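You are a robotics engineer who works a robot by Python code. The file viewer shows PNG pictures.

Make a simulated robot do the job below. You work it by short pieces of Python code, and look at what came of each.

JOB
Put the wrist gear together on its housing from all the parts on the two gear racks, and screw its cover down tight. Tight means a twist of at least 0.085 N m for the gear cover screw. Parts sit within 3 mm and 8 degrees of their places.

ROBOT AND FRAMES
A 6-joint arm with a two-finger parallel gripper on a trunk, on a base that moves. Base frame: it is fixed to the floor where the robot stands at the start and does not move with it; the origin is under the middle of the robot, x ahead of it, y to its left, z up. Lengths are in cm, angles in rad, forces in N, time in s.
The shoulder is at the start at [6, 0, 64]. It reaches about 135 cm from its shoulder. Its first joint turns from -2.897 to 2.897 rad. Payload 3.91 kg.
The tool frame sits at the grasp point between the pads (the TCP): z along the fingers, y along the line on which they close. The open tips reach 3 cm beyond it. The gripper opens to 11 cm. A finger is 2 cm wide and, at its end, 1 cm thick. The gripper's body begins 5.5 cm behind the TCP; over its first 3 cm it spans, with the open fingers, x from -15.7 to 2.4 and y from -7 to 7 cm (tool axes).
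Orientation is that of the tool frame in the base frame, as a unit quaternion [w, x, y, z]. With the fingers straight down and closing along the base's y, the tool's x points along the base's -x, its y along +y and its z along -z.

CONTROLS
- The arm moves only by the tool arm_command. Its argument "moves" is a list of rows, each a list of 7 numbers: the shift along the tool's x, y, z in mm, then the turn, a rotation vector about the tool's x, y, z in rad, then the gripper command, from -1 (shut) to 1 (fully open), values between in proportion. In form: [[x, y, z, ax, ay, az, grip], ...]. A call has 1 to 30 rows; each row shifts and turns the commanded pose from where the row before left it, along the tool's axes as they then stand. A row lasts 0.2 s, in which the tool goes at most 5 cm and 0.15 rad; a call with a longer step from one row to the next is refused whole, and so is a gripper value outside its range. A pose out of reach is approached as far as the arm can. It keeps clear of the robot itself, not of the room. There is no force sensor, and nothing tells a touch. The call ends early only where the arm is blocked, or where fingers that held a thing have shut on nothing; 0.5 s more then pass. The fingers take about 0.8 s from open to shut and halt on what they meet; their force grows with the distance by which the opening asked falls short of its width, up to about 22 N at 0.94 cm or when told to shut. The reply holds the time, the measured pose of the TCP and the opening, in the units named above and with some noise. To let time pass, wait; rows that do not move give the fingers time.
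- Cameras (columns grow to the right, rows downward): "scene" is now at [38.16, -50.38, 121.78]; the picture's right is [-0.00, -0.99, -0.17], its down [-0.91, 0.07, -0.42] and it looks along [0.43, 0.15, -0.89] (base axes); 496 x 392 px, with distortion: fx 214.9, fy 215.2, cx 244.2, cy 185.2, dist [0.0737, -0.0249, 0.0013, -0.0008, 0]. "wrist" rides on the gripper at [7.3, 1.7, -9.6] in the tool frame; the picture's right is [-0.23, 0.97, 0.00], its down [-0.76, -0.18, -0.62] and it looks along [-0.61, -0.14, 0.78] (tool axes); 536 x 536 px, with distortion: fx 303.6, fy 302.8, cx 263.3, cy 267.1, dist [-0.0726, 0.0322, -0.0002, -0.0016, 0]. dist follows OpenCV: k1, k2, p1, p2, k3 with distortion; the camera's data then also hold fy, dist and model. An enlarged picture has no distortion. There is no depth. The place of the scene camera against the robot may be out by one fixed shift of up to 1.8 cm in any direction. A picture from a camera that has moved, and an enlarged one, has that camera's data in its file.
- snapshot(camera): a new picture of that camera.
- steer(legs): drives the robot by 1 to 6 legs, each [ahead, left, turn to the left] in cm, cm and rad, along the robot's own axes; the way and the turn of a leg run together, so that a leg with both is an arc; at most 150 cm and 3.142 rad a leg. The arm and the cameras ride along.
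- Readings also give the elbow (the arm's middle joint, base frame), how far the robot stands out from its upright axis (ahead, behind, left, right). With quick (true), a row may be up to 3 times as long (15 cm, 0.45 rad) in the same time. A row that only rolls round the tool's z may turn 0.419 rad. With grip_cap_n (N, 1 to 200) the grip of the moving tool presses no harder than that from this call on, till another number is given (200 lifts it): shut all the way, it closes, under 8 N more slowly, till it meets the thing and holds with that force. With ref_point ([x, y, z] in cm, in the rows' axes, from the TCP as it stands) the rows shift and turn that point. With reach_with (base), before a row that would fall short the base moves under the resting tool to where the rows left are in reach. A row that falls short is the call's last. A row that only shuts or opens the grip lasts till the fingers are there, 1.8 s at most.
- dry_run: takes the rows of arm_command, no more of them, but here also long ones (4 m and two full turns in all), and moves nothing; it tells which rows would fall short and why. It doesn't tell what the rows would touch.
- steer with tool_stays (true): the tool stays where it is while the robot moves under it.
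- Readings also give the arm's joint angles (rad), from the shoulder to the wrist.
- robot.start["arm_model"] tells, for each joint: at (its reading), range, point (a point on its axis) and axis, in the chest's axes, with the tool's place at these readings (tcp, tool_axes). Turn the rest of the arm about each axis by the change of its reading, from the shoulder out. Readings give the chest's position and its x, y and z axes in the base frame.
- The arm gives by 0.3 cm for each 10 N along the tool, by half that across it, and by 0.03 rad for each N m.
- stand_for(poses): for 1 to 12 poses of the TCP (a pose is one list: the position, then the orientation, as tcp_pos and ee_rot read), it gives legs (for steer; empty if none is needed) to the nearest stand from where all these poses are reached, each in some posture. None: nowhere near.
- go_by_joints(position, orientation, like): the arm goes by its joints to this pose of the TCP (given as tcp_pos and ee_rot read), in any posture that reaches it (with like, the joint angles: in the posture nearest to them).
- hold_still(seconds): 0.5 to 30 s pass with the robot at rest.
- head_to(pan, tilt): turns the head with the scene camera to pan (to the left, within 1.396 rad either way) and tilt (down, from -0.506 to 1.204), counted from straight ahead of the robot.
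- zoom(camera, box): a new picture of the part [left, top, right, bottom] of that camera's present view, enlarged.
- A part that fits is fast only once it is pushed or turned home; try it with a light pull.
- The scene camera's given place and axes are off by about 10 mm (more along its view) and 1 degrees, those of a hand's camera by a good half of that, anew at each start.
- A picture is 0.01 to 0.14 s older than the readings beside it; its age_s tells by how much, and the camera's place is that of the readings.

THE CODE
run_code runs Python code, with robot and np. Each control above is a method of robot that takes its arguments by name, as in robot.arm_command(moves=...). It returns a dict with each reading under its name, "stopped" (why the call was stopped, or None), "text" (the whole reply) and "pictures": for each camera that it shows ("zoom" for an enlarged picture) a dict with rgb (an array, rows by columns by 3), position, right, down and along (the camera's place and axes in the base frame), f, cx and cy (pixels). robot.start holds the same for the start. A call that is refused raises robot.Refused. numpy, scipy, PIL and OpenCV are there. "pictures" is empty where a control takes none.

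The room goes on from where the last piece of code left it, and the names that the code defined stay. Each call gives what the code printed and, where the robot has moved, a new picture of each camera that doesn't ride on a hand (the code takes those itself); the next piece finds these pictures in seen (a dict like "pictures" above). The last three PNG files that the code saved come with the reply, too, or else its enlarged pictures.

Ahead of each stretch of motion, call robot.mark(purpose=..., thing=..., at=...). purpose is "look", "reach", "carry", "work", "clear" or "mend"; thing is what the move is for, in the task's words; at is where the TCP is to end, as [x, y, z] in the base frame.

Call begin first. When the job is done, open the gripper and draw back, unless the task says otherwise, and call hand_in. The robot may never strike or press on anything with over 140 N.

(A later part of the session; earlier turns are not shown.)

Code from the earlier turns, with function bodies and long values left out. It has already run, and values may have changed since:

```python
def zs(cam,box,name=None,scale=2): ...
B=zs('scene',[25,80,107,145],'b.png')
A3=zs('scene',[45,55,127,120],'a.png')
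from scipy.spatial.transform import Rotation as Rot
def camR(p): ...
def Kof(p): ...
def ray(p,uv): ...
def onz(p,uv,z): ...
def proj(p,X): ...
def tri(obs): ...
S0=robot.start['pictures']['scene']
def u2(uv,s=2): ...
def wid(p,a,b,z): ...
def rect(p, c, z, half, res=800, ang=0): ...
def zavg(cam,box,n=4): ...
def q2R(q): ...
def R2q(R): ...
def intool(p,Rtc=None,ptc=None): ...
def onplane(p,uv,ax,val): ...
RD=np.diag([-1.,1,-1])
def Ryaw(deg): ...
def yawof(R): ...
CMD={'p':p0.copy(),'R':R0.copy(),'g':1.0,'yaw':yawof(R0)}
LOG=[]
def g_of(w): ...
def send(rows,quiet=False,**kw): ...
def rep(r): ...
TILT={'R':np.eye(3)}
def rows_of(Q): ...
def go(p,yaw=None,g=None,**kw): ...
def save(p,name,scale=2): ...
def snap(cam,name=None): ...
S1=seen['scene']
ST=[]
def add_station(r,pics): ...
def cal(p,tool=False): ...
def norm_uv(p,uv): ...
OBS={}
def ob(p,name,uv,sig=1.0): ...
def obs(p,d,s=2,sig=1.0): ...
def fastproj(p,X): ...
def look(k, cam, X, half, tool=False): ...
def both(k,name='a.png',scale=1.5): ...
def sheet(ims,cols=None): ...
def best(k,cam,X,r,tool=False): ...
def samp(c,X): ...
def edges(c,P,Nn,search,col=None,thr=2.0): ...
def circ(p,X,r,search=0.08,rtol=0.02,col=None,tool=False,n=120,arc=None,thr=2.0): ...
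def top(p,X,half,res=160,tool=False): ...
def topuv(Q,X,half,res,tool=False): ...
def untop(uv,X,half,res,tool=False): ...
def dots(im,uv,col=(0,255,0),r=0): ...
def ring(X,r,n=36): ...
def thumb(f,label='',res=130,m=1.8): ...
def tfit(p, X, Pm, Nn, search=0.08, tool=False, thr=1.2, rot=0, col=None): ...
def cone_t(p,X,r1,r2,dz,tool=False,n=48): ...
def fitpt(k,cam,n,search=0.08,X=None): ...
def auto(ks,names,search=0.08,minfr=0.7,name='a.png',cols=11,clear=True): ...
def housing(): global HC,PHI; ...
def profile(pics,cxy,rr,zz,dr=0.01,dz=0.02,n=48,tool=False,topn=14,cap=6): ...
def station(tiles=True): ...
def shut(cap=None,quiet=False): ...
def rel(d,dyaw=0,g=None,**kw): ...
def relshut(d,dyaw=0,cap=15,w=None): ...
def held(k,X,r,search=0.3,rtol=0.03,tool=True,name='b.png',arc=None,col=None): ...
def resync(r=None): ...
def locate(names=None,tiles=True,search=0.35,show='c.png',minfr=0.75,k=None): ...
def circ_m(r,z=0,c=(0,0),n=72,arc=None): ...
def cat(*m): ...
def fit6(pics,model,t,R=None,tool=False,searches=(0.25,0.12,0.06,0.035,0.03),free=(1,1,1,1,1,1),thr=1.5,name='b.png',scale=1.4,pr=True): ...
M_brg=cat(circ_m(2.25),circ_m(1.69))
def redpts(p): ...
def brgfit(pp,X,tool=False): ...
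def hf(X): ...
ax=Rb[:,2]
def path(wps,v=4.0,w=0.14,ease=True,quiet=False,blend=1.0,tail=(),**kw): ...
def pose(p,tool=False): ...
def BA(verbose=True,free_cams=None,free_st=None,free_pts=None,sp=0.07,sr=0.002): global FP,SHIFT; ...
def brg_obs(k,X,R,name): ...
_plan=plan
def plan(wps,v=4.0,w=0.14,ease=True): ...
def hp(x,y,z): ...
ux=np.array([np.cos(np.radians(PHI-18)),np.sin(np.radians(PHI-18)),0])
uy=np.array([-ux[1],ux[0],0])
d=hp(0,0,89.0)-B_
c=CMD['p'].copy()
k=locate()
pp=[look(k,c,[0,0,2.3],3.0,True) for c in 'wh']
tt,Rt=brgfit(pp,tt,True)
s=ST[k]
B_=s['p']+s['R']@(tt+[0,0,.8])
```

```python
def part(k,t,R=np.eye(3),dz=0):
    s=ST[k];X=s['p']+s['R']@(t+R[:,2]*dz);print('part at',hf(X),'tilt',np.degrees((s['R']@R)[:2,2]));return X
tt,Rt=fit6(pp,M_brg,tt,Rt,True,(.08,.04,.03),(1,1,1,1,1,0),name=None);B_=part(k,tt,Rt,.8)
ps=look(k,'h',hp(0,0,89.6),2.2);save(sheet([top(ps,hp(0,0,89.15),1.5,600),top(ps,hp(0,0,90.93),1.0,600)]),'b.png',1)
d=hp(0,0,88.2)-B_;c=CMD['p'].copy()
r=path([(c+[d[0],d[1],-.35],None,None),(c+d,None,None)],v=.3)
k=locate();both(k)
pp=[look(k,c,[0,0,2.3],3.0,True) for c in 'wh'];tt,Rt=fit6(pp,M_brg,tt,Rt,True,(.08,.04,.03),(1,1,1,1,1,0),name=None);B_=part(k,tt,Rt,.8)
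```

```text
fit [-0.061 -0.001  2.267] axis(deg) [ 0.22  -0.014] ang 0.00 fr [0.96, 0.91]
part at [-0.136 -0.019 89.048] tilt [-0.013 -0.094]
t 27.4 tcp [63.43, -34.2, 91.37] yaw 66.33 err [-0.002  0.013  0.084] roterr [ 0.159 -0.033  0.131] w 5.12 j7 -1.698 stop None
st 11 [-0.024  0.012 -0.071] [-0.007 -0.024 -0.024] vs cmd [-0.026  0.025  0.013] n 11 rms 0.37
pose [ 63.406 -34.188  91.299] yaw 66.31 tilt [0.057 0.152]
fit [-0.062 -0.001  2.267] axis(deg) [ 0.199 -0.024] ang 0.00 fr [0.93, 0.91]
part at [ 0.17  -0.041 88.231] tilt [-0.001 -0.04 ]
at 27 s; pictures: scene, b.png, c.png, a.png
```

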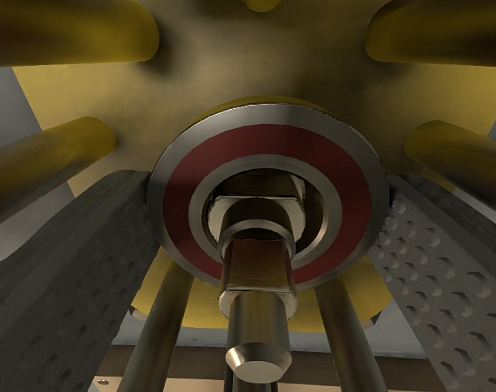

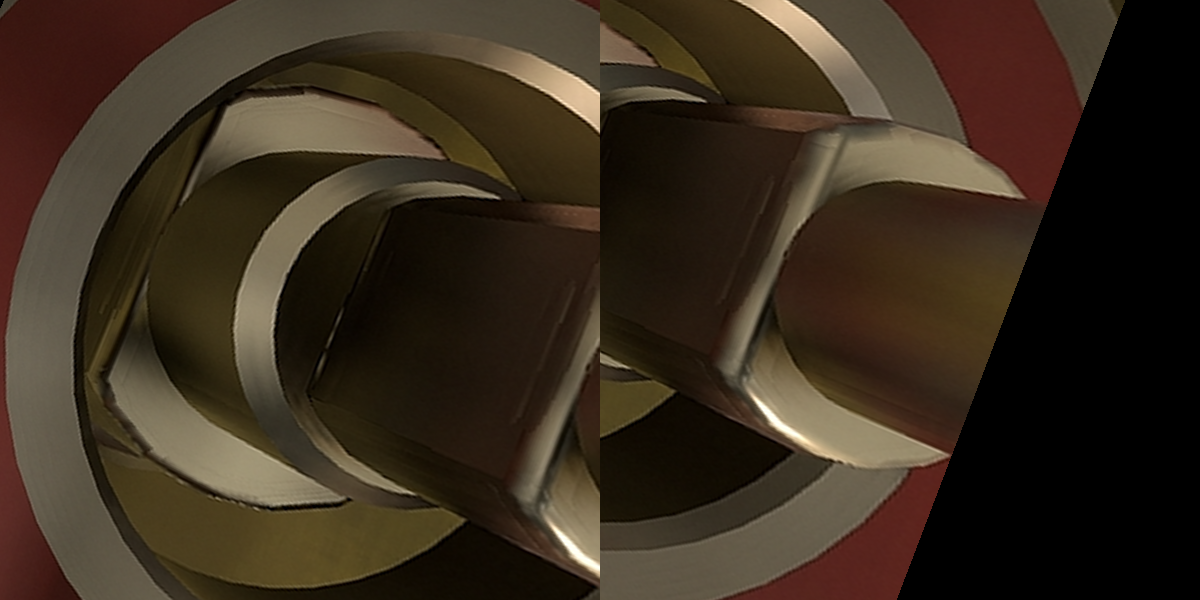

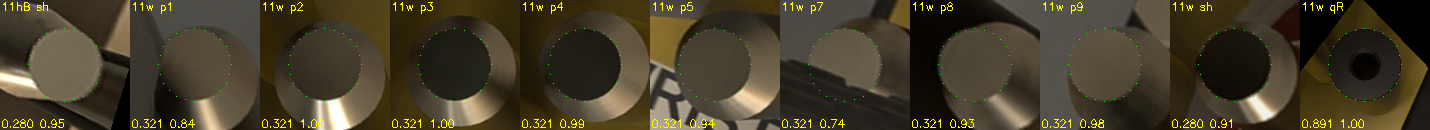

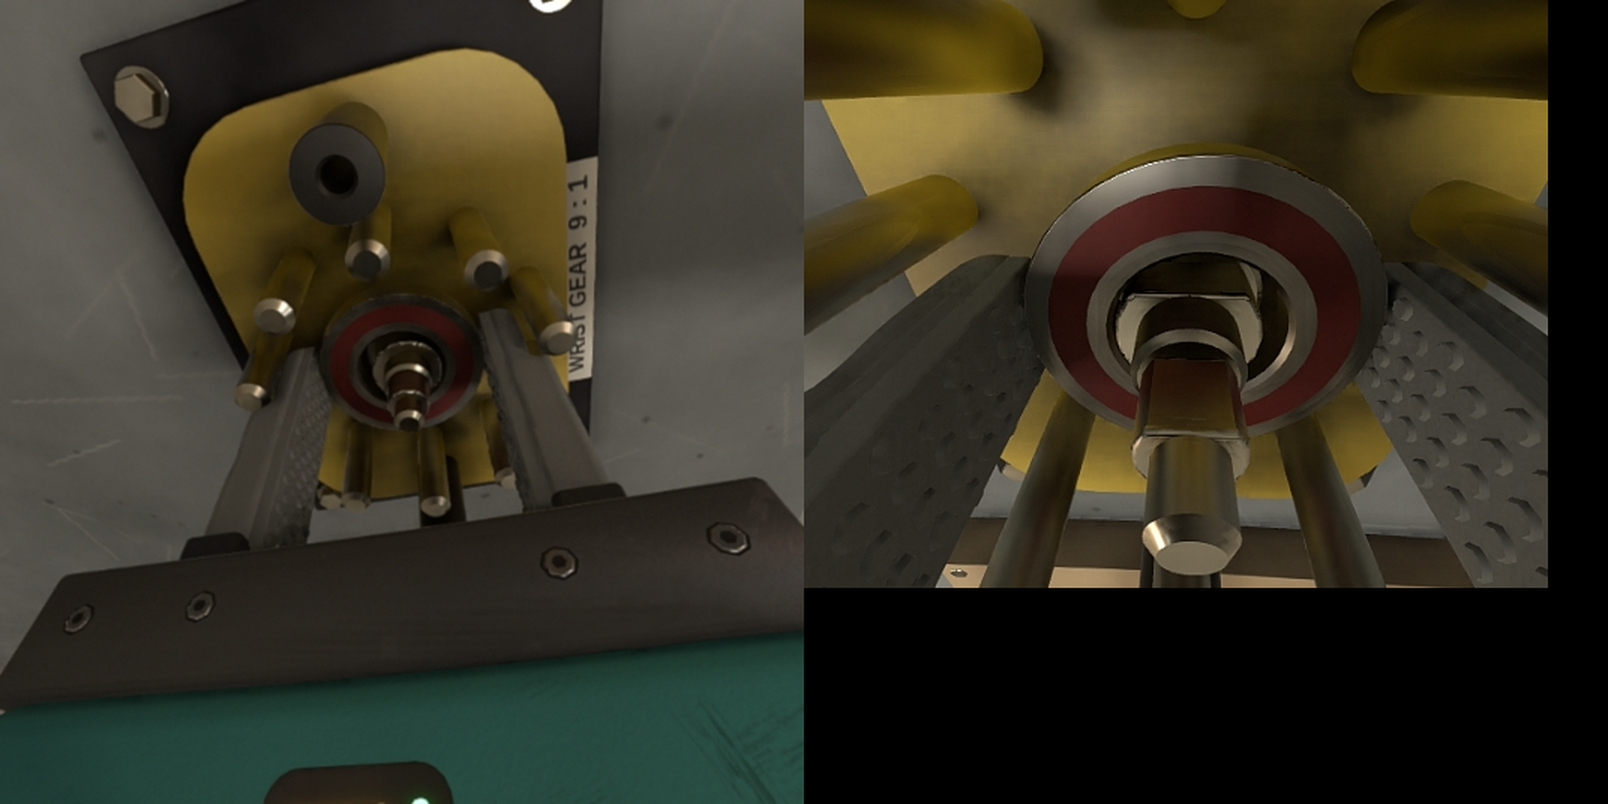

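```python
AM=robot.start['arm_model'];JI=[0,1,3,4,5,6]
def FK(q):
    R=np.eye(3);t=np.zeros(3);ax=[];pt=[]
    for j in JI:
        a=np.array(AM['axis'][j]);a=a/np.linalg.norm(a);p=np.array(AM['point'][j]);ax.append(R@a);pt.append(R@p+t)
        Rj=Rot.from_rotvec(a*(q[j]-AM['at'][j])).as_matrix();t=t+R@(p-Rj@p);R=R@Rj
    P=R@np.array(AM['tcp'])+t
    J=np.array([np.r_[np.cross(a,P-p),a] for a,p in zip(ax,pt)]).T
    return P,R@np.array(AM['tool_axes']).T,J
prev=None
for cp,cR,rr in LOG:
    q=np.array(rr['joint angles']);P,R,J=FK(q);Ca=np.array(rr['chest axes']).T
    e=np.r_[np.array(rr['tcp_pos'])-cp,Rot.from_matrix(q2R(rr['ee_rot'])@cR.T).as_rotvec()]
    ss=[s for i,s in enumerate(ST) if np.allclose(s['p0'],rr['tcp_pos'],atol=.021) and not np.allclose(s['p'],s['p0'])]
    ev=np.linalg.solve(J,np.r_[ss[0]['p']-cp,Rot.from_matrix(ss[0]['R']@cR.T).as_rotvec()])*1000 if ss else None
    print(rr['time'],q[JI],'err',(np.linalg.solve(J,e)*1000).round(1),'vis',None if ev is None else ev.round(1),'fk-tcp',(Ca@P+rr['chest position']-rr['tcp_pos']).round(2),rr['elbow'])
print(J)
```

```text
3.4 [ 0.766  0.016  1.574  0.002  1.546 -0.675] err [ 1.8 -4.6  5.2  1.1 -5.   0.9] vis [ 2.  -2.1  2.2  1.3 -3.7  2.1] fk-tcp [-0.12  0.11  0.21] [9.83, -4.05, 123.26]
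8.4 [ 0.841  0.127  1.614 -0.002  1.398 -0.749] err [-1.1  1.6 -2.9 -1.5  5.5  6.1] vis [-0.3  1.9 -3.5 -2.9  5.5  5.6] fk-tcp [-0.21  0.13  0.35] [14.27, -9.22, 122.12]
10.1 [ 0.852  0.15   1.705 -0.002  1.286 -0.759] err [ 2.6 -0.3 -1.5 -1.5  6.  -4.4] vis [ 1.9 -0.4 -1.6 -1.6  5.8 -4.1] fk-tcp [-0.1   0.2   0.23] [14.7, -9.95, 121.84]
11.6 [ 0.852  0.154  1.702  0.     1.288 -0.757] err [ 4.8  0.6 -5.  -0.1 10.1 -5. ] vis None fk-tcp [-0.08  0.27  0.09] [14.9, -10.09, 121.83]
13.9 [ 0.628  0.105  1.628  0.     1.405 -0.534] err [ 94.   -5.5 -27.9   0.3  33.4 -93.8] vis [ 93.2  -6.1 -27.6   0.3  34.9 -94.4] fk-tcp [-0.21  0.3   0.21] [14.66, -6.66, 122.51]
17.6 [ 0.789  0.161  1.703  0.23   1.37  -2.004] err [ 1.3  0.2  0.5  2.2  3.2 -2. ] vis [ 0.5 -0.1  1.5  2.8  2.3 -2.6] fk-tcp [-0.15  0.18  0.22] [16.11, -9.92, 121.68]
20.2 [ 0.78   0.168  1.724  0.225  1.342 -2.   ] err [-3.   0.8  1.  -3.8  0.2  1.8] vis None fk-tcp [-0.16  0.16  0.24] [16.25, -10.17, 121.52]
21.6 [ 0.791  0.161  1.686  0.222  1.388 -1.998] err [-1.9  0.2 -2.8 -5.8  7.   2.1] vis None fk-tcp [-0.26  0.14  0.08] [15.73, -10.31, 121.86]
24.3 [ 0.538  0.119  1.653  0.003  1.368 -1.695] err [-0.9  0.4  0.6  0.9  0.8 -1.6] vis [-0.2 -0.7  2.1  2.3 -0.2 -1.8] fk-tcp [-0.28  0.14  0.14] [15.77, -6.05, 122.2]
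26.0 [ 0.539  0.126  1.7    0.003  1.312 -1.698] err [ 0.6 -2.2  3.5  2.8 -0.4 -3.6] vis [ 0.2 -3.4  4.5  2.3 -1.  -3. ] fk-tcp [-0.17  0.2   0.17] [16.17, -6.15, 122.29]
27.4 [ 0.539  0.133  1.705  0.003  1.3   -1.698] err [ 0.7 -0.1 -1.4  2.8  2.5 -3.7] vis [ 0.7 -0.4  0.3  2.9  0.6 -3.4] fk-tcp [-0.18  0.18  0.16] [16.7, -6.25, 121.94]
[[-34.089  23.829 -26.088  10.15  -17.585  -0.003]
 [-57.11  -14.309  15.558  16.94   10.537   0.001]
 [  0.046 -66.454 -54.131   0.043  -0.111  -0.   ]
 [  0.001   0.513   0.513   0.828   0.514   0.006]
 [ -0.002   0.858   0.858  -0.496   0.858  -0.001]
 [ -1.     -0.001  -0.001  -0.262   0.002  -1.   ]]
at 27 s; pictures: none, as the robot has not moved
```

```python
d=hp(0,0,88.08)-B_;c=CMD['p'].copy()
r=path([(c+[d[0],d[1],-.03],None,None),(c+d,None,None)],v=.15)
k=locate();both(k)
pp=[look(k,c,[0,0,2.3],3.0,True) for c in 'wh'];tt,Rt=fit6(pp,M_brg,tt,Rt,True,(.08,.04,.03),(1,1,1,1,1,0),name=None);B_=part(k,tt,Rt,.8)
```

```text
t 28.3 tcp [63.31, -34.09, 91.38] yaw 66.43 err [0.016 0.017 0.246] roterr [ 0.159 -0.033  0.227] w 5.12 j7 -1.696 stop None
st 12 [-0.025  0.045 -0.083] [-0.057 -0.017 -0.071] vs cmd [-0.009  0.062  0.162] n 11 rms 0.37
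pose [ 63.285 -34.045  91.297] yaw 66.36 tilt [0.051 0.101]
fit [-0.061 -0.001  2.267] axis(deg) [ 0.228 -0.005] ang 0.00 fr [0.9, 0.89]
part at [ 0.002  0.037 88.23 ] tilt [-0.036 -0.109]
at 28 s; pictures: scene, c.png, a.png
```

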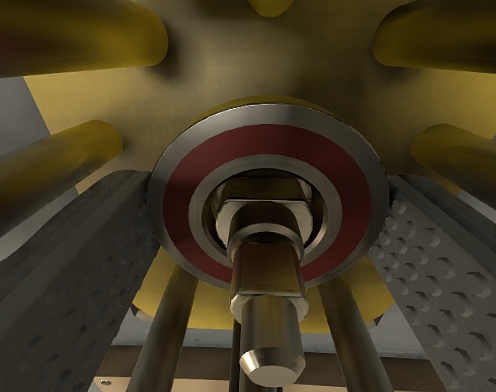

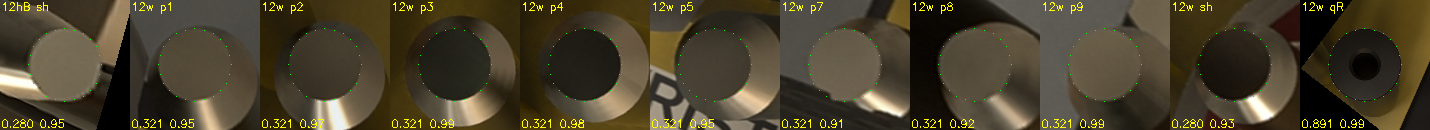

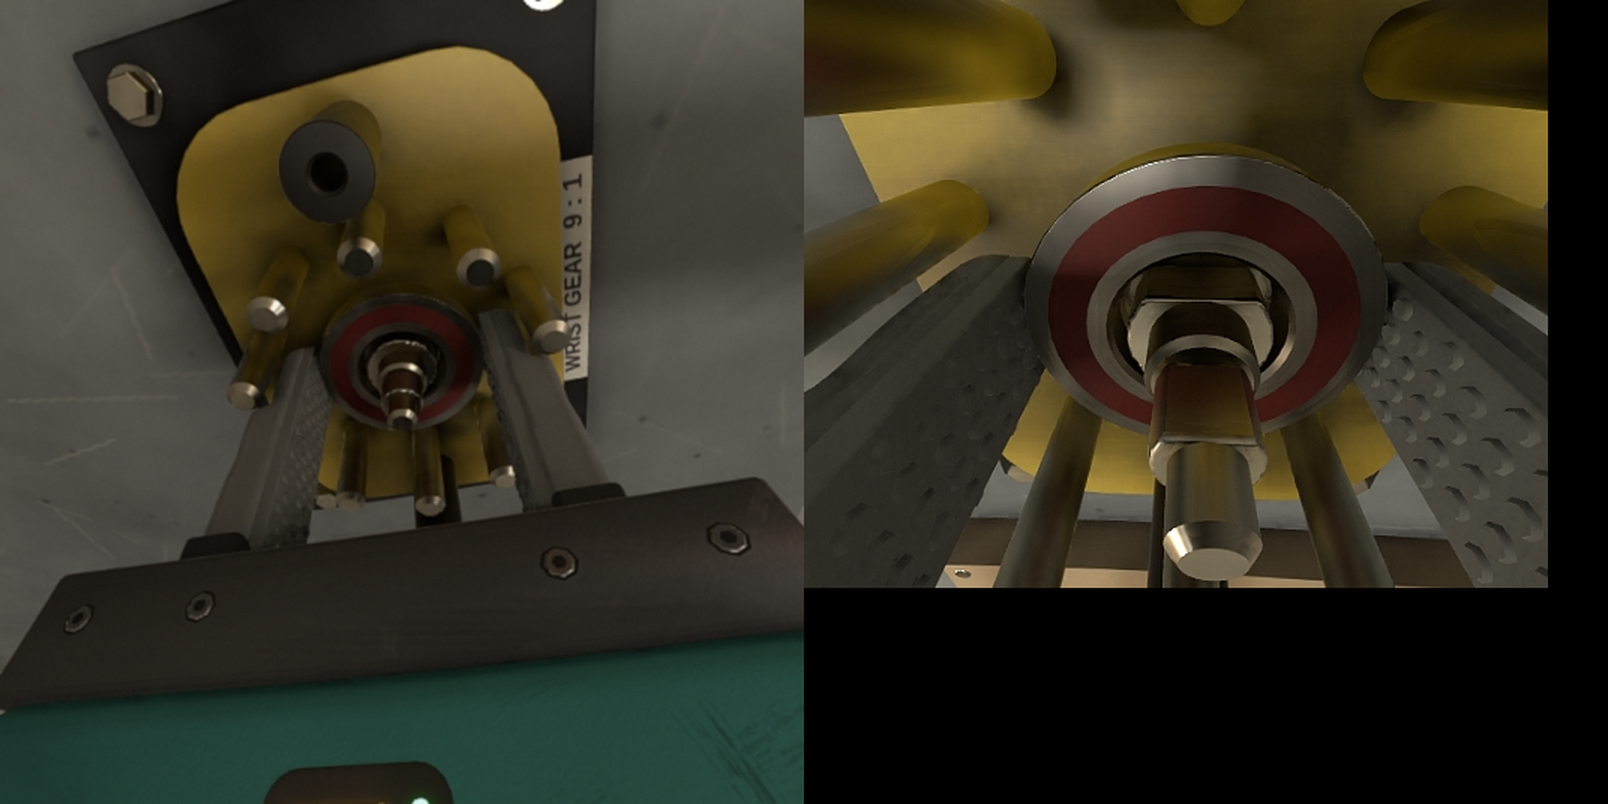

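```python
robot.mark(purpose='clear',thing='bearing',at=[63.3,-34.0,91.4])
r=rel([0,0,.15],0,g_of(5.5),tail=(None,None))
k=locate();both(k)
pp=[look(k,c,hp(0,0,88.3),3.0) for c in 'wh']
for z in (88.15,88.5,88.85): tb,Rb=fit6(pp,M_brg,hp(0,0,z),None,False,(.15,.08,.04,.03),(1,1,1,1,1,0),name='b.png' if z==88.15 else None)
```

```text
t 29.0 tcp [63.19, -34.07, 91.32] yaw 66.33 err [-0.104  0.037  0.036] roterr [0.096 0.063 0.131] w 5.48 j7 -1.696 stop None
st 13 [ 0.009  0.004 -0.007] [ 0.006 -0.041 -0.026] vs cmd [-0.095  0.041  0.029] n 11 rms 0.37
pose [ 63.199 -34.066  91.313] yaw 66.31 tilt [-0.022  0.102]
fit [ 63.305 -34.036  88.155] axis(deg) [0.032 0.08 ] ang 0.00 fr [0.88, 0.85]
fit [ 63.324 -33.955  88.538] axis(deg) [ 0.735 -0.06 ] ang 0.00 fr [0.21, 0.27]
fit [ 63.28  -34.026  88.907] axis(deg) [-2.72  -2.255] ang -0.03 fr [0.21, 0.26]
at 29 s; pictures: scene, c.png, a.png, b.png
```

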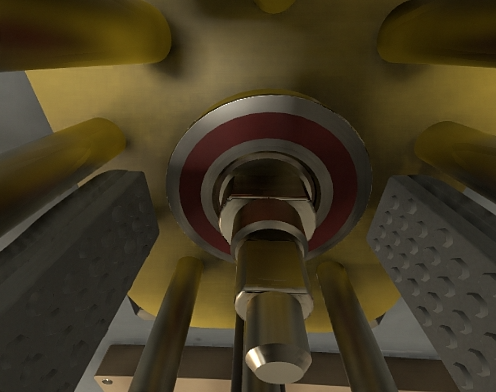

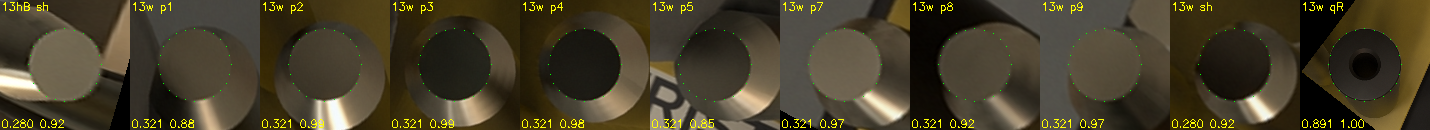

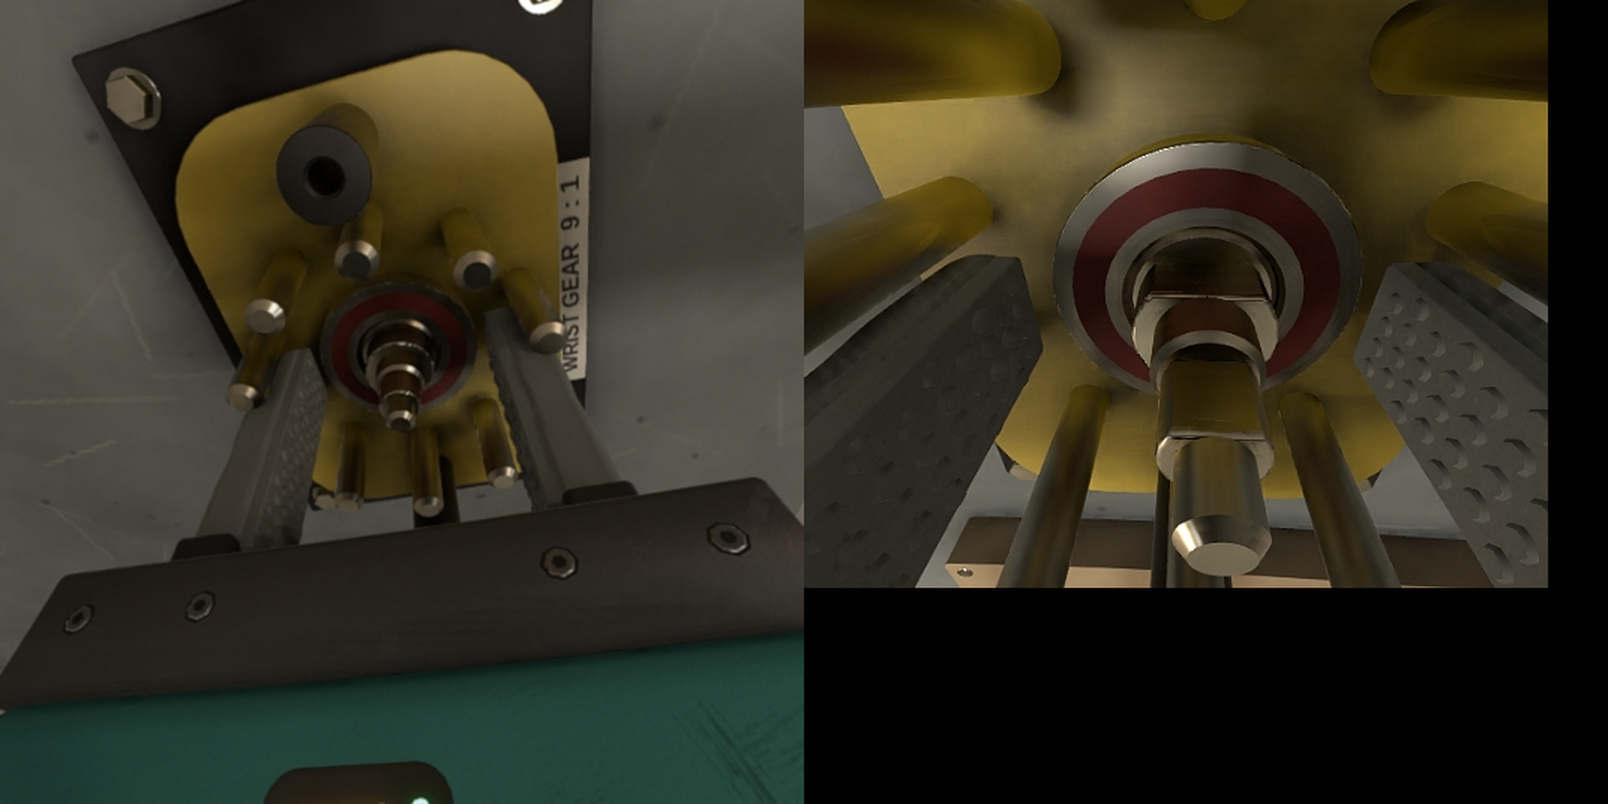

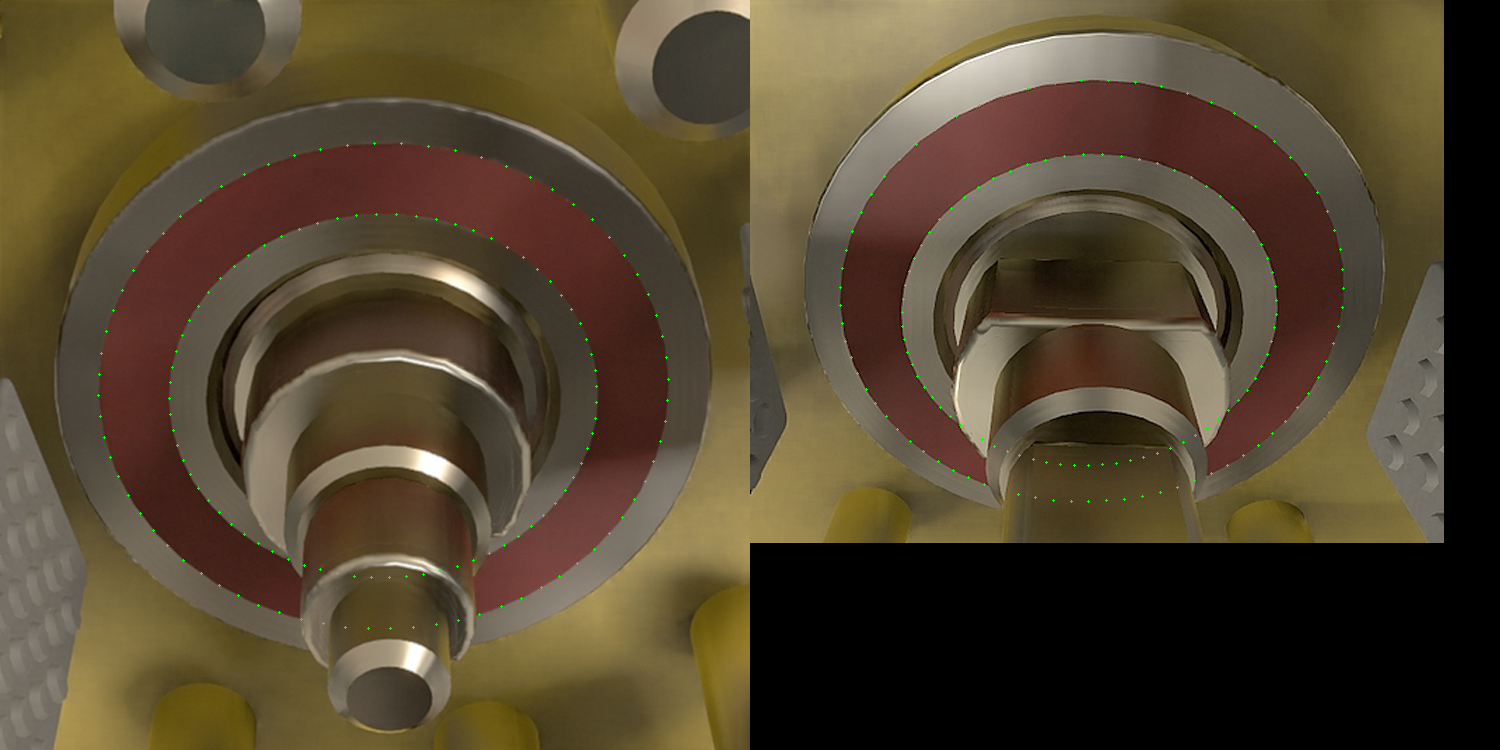

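```python
def line_m(d,half,z=0,ang=0,n=30):
    a=np.radians(ang);N=np.array([np.cos(a),np.sin(a),0]);T=np.array([-N[1],N[0],0])
    return N*d+T*np.linspace(-half,half,n)[:,None]+[0,0,z],np.tile(N,(n,1))
ps=look(k,'h',hp(0,0,89.3),1.9)
for z,dd,hh in((88.15,.8,.65),(89.15,.77,.65),(89.95,.42,.35),(90.9,.42,.35)):
    f=tfit(ps,hp(0,0,z),*line_m(dd,hh,0,66.2),0.05,rot=.1)
    if f: print(z,66.2+np.degrees(f['a']),dd+(f['c']-HC)@uy,f['fr'])
def pick(k,cam,X,r): return best(k,cam,X,r)
for n,uv in dict(l1=(21,126),l2=(106,158),l3=(73,71),l4=(157,89)).items(): print(n,onz(cal(S0),uv,86.77)[0])
cA=onz(cal(B),u2((480,397)),88.3)[0];cB=onz(cal(B),u2((208,390)),88.3)[0];cS=onz(cal(A3),u2((768,418)),87.55)[0]
print(cA,cB,cS)
ims=[top(B,cA,2.8,400),top(B,cB,2.8,400),top(A3,cS,2.8,400)]
for X,p in ((cA,B),(cB,B),(cS,A3)): ims.append(top(p,np.r_[X[:2],86.75],2.8,400))
save(sheet(ims,3),'a.png',1)
```

```text
88.15 66.35536420162572 0.7475734962978339 0.7333333333333333
89.15 67.24168261984092 0.755050831302686 0.7666666666666667
89.95 66.44955113975708 0.38767742658343296 0.9
90.9 67.28136631793134 0.44650414159490354 0.7666666666666667
l1 [73.347  9.612 86.77 ]
l2 [ 61.652 -16.077  86.77 ]
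l3 [91.041  1.554 86.77 ]
l4 [ 80.129 -24.506  86.77 ]
[74.177 -3.603 88.3  ] [75.427  3.265 88.3  ] [ 80.658 -12.782  87.55 ]
at 29 s; pictures: a.png
```

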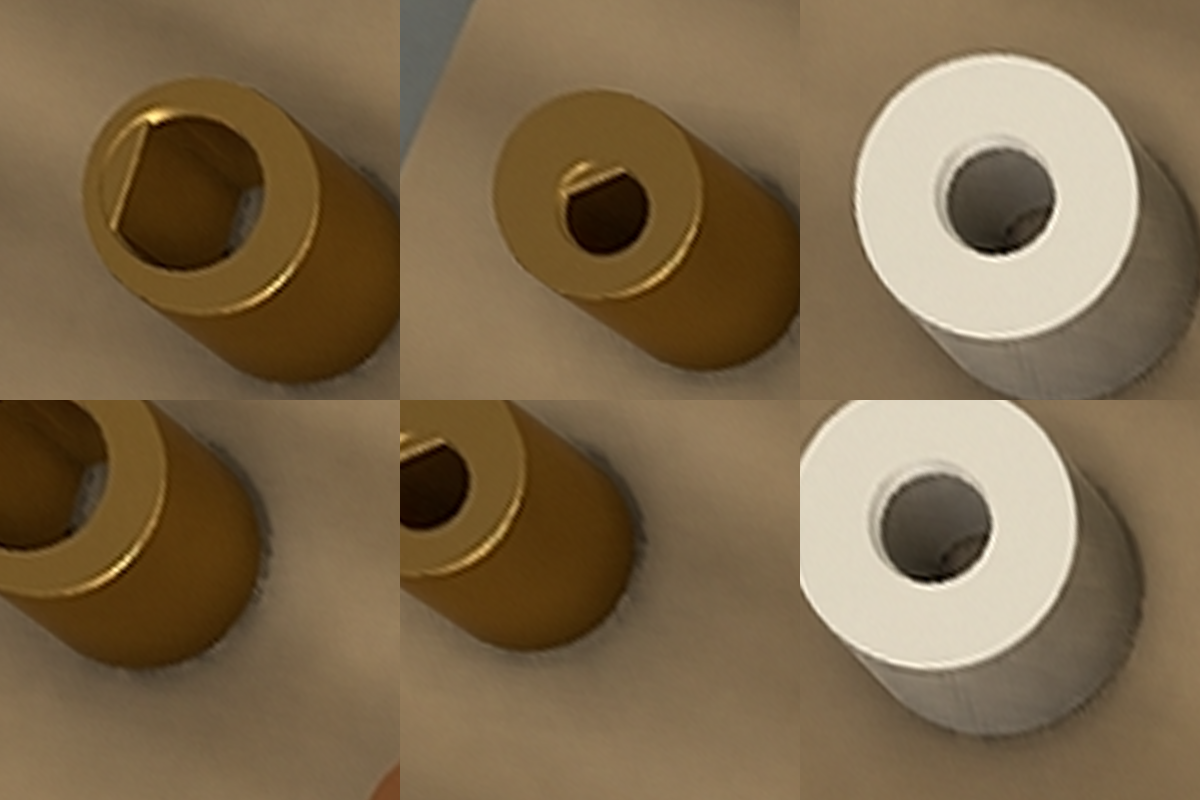

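```python
FLAT=66.3
robot.mark(purpose='reach',thing='lower cam',at=[74.5,-3.2,89.9])
c=CMD['p'].copy()
r=path([(c+[0,0,2.2],None,None),(c+[0,0,4.6],None,None),(hp(0,2,97.6),None,None),([73.3,-6.3,97.6],74,g_of(5.0)),([74.5,-3.2,95.5],74,None),([74.5,-3.2,93.8],74,None)],v=3.2)
k=station();both(k)
```

```text
t 32.5 tcp [74.34, -3.11, 93.72] yaw 73.74 err [-0.16  0.09 -0.08] roterr [ 0.069 -0.092 -0.26 ] w 4.89 j7 -1.333 stop None
at 33 s; pictures: scene, a.png
```

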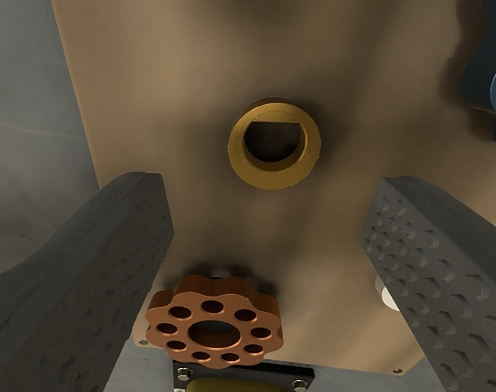

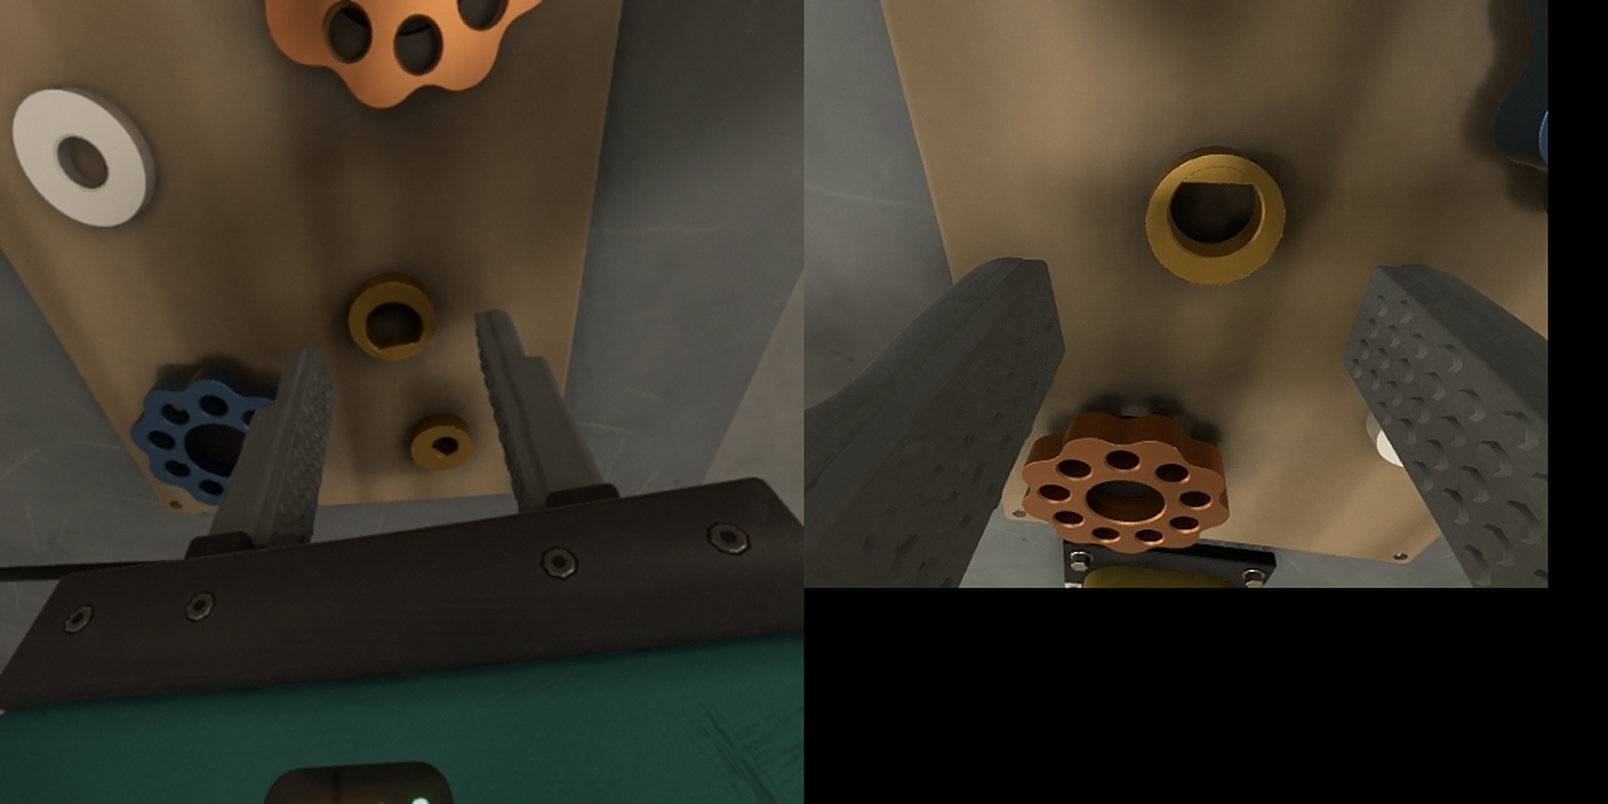

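```python
kL=k;W=cal(ST[k]['W']);H=cal(ST[k]['H'])
X,_=tri([(W,u2((392,321),1.5)),(H,u2((1215-804,222),1.5))]);print(X,_)
pp=[look(k,c,X,2.6) for c in 'wh']
cA=held(k,X,1.65,.3,.04,False,None)
save(sheet([top(p,cA,2.2,600) for p in pp]),'a.png',1)
print('outer',profile(pp,cA,(1.4,1.9),(86.5,88.4),topn=6))
cB,_=tri([(W,u2((441,447),1.5)),(cal(B),u2((208,390)))]);print('camB',cB,_)
cS,_=tri([(W,u2((82,162),1.5)),(cal(A3),u2((768,418))),(cal(S1),(32.5,179))]);print('spacer',cS,_)
qq=[look(k,'w',cB,2.4),look(k,'w',cS,2.8),look(k,'w',[84,-2,88.5],5),look(k,'h',[69.5,-13.5,88.5],5.5)]
save(sheet(qq,2),'b.png',1.3)
```

```text
[74.876 -2.857 87.412] [0.0075318058276370335, 0.0075318058276313505]
centre [74.837 -2.872 87.672] miss 0.007 r [1.679, 1.676] fr [0.96, 0.87]
outer [(88.12, 1.41, 0.22), (88.0, 1.48, 0.24), (87.96, 1.52, 0.2), (87.66, 1.68, 0.77), (87.4, 1.84, 0.24), (86.74, 1.7, 0.4)]
camB [76.007  3.953 87.81 ] [0.087404569647038, 0.08740456964704174]
spacer [ 80.577 -12.826  87.602] [0.01354568992771396, 0.02027825628503522, 0.010693583172531745]
at 33 s; pictures: a.png, b.png
```

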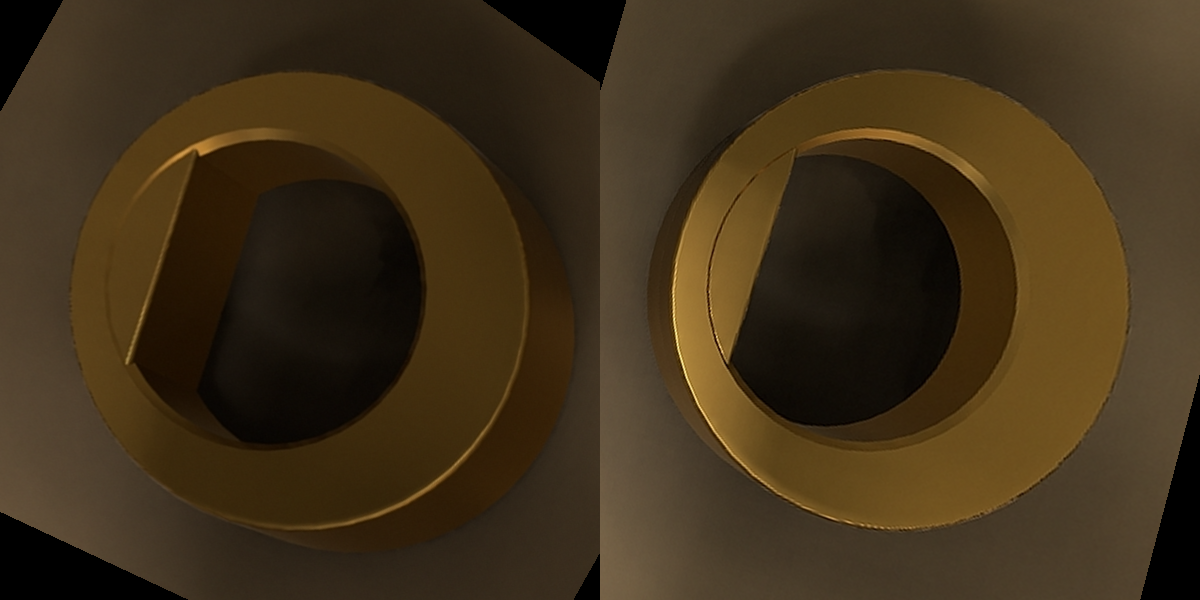

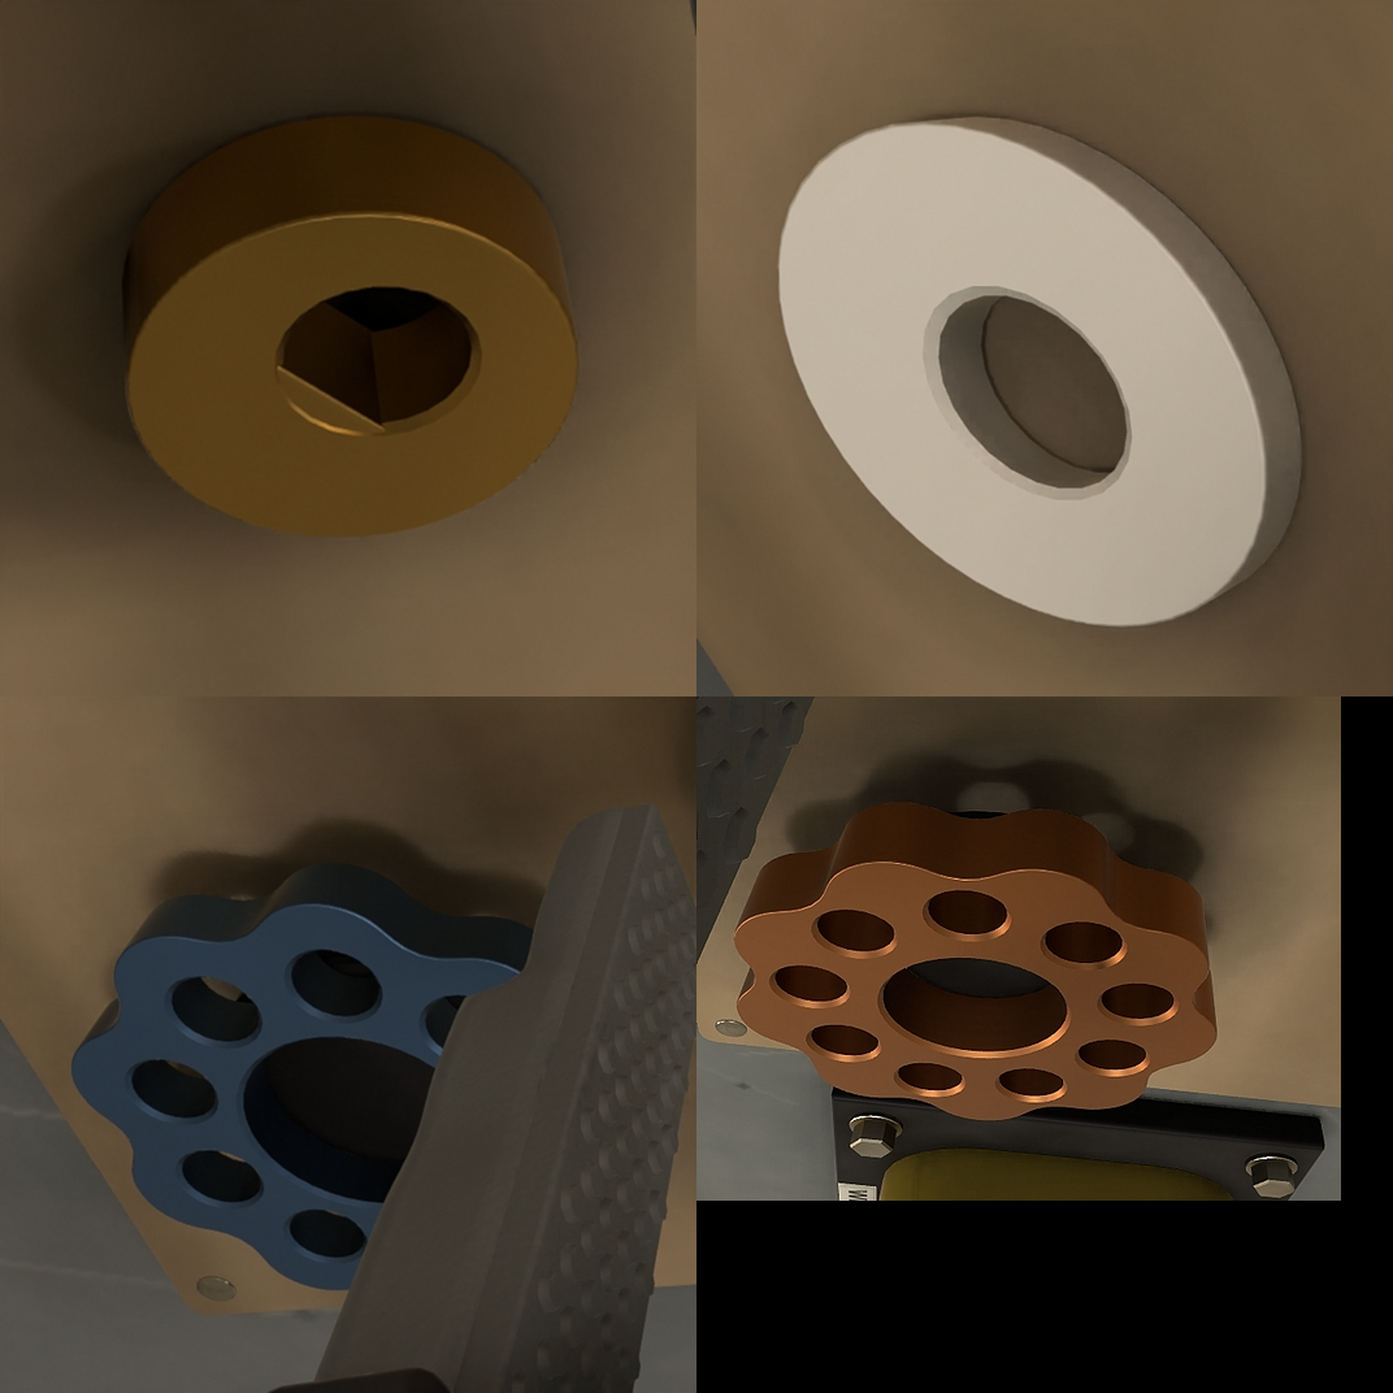

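```python
def Rz(d): return Rot.from_euler('z',d,degrees=True).as_matrix()
def facing(m,cam,sign=1,lim=0.0):
    P,N=m;v=cam-P;v=v/np.linalg.norm(v,axis=1,keepdims=True);i=sign*np.sum(v*N,1)>lim;return P[i],N[i]
bA=cA+.25*Rz(72.4)[:,0]
print(profile(pp,bA,(1.0,1.3),(86.5,88.0),topn=5))
f=[circ(p,bA,1.19,.05,.02,arc=[(130,375)]) for p in pp];print([(q['c']-cA,q['r'],q['fr']) for q in f])
def M_camA(cam): return cat(circ_m(1.68,0,(-.25,0),60),circ_m(1.19,0,n=40,arc=(55,305)),circ_m(1.12,-.07,n=40,arc=(55,305)),line_m(.775,.68,-.01,0,40),facing(circ_m(1.7,-.93,(-.25,0),60),cam,1,.15))
tA,RA=fit6(pp,M_camA,bA,Rz(72.4),False,(.06,.04,.03))
```

```text
[(87.7, 1.18, 0.78), (87.62, 1.12, 0.66), (87.26, 1.08, 0.27), (86.98, 1.02, 0.28), (86.74, 1.12, 0.43)]
[(array([0.077, 0.255, 0.   ]), np.float64(1.1829293114570163), 0.9753086419753086), (array([0.073, 0.232, 0.   ]), np.float64(1.1845302874640549), 0.9259259259259259)]
fit [74.916 -2.616 87.686] axis(deg) [0.657 0.352] ang 72.36 fr [0.77, 0.7]
at 33 s; pictures: b.png
```

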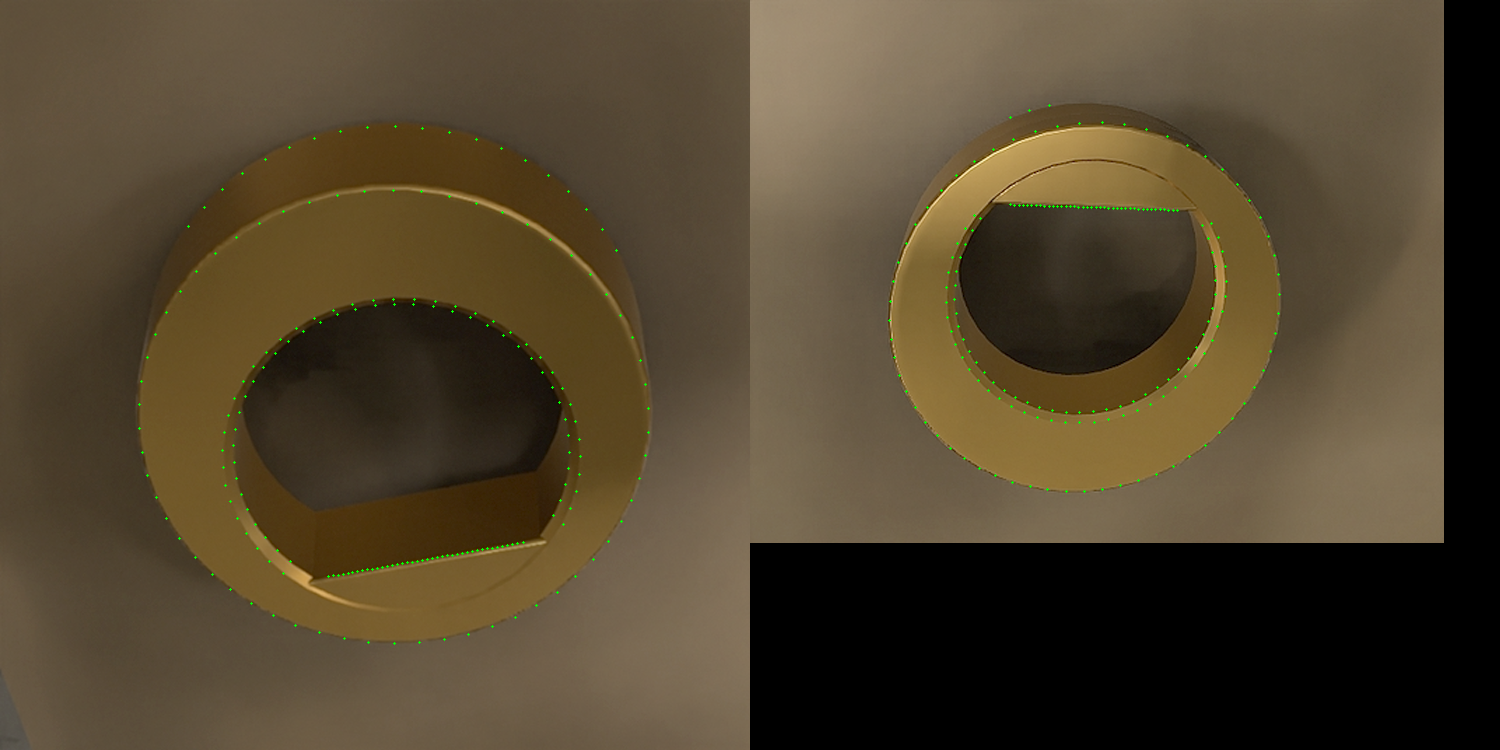

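```python
MEAN=np.array([-.07,.03,.03])
def aim(k,tg,gain=.5):
    s=ST[k];return np.array(tg,float)-(gain*(s['p']-s['cmd'][0])+(1-gain)*MEAN)
def totool(k,t,R): s=ST[k];return s['R'].T@(t-s['p']),s['R'].T@R
def toworld(k,t,R): s=ST[k];return s['p']+s['R']@t,s['R']@R
def ang(R): return np.degrees(np.arctan2(R[1,0],R[0,0]))
tg=aim(k,np.r_[(tA-.25*RA[:,0])[:2],89.86])
robot.mark(purpose='reach',thing='lower cam',at=tg.tolist())
r=path([(tg+[0,0,1.6],72.5,g_of(4.4)),(tg,72.5,None)],v=1.3,tail=(None,-1))
k=station(False);pp=[look(k,c,[0,0,2.3],2.2,True) for c in 'wh']
X=held(k,[0,0,2.2],1.68,.3,.02,True,None)
tt,Rt=fit6(pp,M_camA,X+[-.25,0,0],RD,True,(.06,.04,.03))
```

```text
t 34.8 tcp [74.64, -2.77, 89.85] yaw 72.75 err [-0.315  0.144 -0.035] roterr [0.025 0.16  0.254] w 3.3 j7 -1.311 stop None
centre [ 0.055 -0.004  2.094] miss 0.002 r [1.679, 1.678] fr [0.8, 0.83]
fit [-0.218 -0.003  2.093] axis(deg) [-0.718 -0.095] ang -179.89 fr [0.87, 0.89]
at 35 s; pictures: scene, b.png
```

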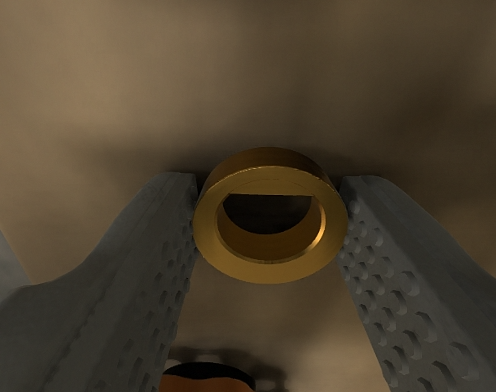

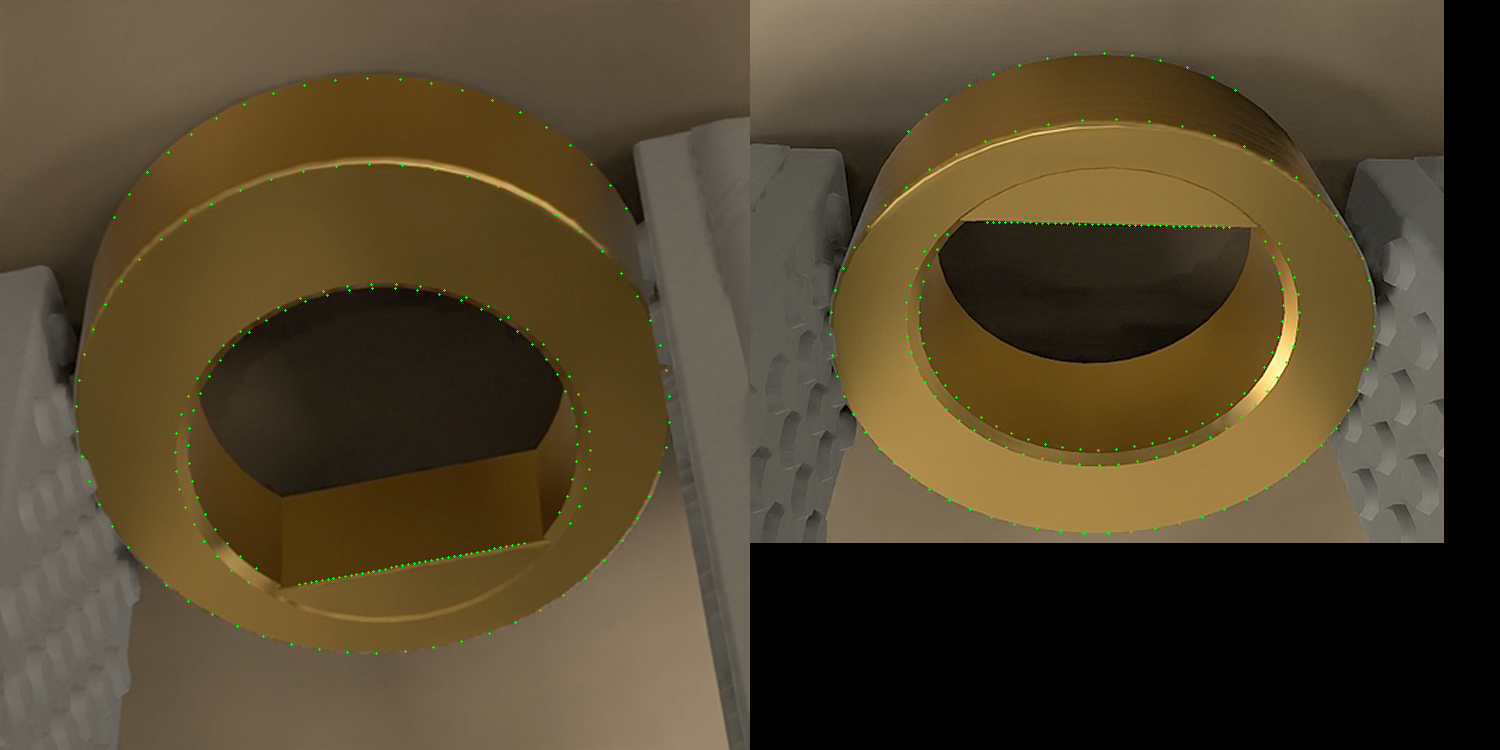

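```python
def tcp_for(X,yaw,t): return np.array(X,float)-Ryaw(yaw)@t
tg=tcp_for(hp(0,0.05,90.4+.97),FLAT,tt)-MEAN
robot.mark(purpose='carry',thing='lower cam',at=(tg-[0,0,2.2]).tolist())
c=CMD['p'].copy()
r=path([(c+[0,0,2.5],None,None),(c+[-.8,-2,6],None,None),(np.r_[tg[:2]+[.8,2.2],96.6],FLAT,None),(np.r_[tg[:2],96.0],FLAT,None),(np.r_[tg[:2],95.2],FLAT,None)],v=2.8)
def measure(model,half,dz,show=True,names=None,tiles=True,sr=(.1,.06,.04,.03),ctr=None):
    global k,tt,Rt,pp
    k=locate(names,tiles,show=None)
    if show: both(k)
    pp=[look(k,c,tt if ctr is None else ctr,half,True) for c in 'wh'];tt,Rt=fit6(pp,model,tt,Rt,True,sr)
    t,R=toworld(k,tt,Rt);X=t+R[:,2]*dz;print('PART bottom',hf(X),'tilt',np.degrees([R[:,2]@ux,R[:,2]@uy]),'ang %.2f'%ang(R));return X,R
X,R=measure(M_camA,2.3,-.97)
```

```text
t 38.5 tcp [63.15, -34.25, 95.19] yaw 66.33 err [-0.145 -0.047 -0.01 ] roterr [0.033 0.159 0.031] w 3.3 j7 -1.696 stop None
st 16 [0.011 0.077 0.032] [-0.096 -0.137 -0.079] vs cmd [-0.134  0.03   0.022] n 16 rms 0.53
pose [ 63.161 -34.173  95.222] yaw 66.25 tilt [-0.022 -0.063]
fit [-0.218 -0.001  2.091] axis(deg) [-0.565 -0.11 ] ang 179.93 fr [0.85, 0.75]
PART bottom [-0.062  0.011 92.161] tilt [0.105 0.631] ang 66.32
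at 39 s; pictures: scene, a.png, b.png
```

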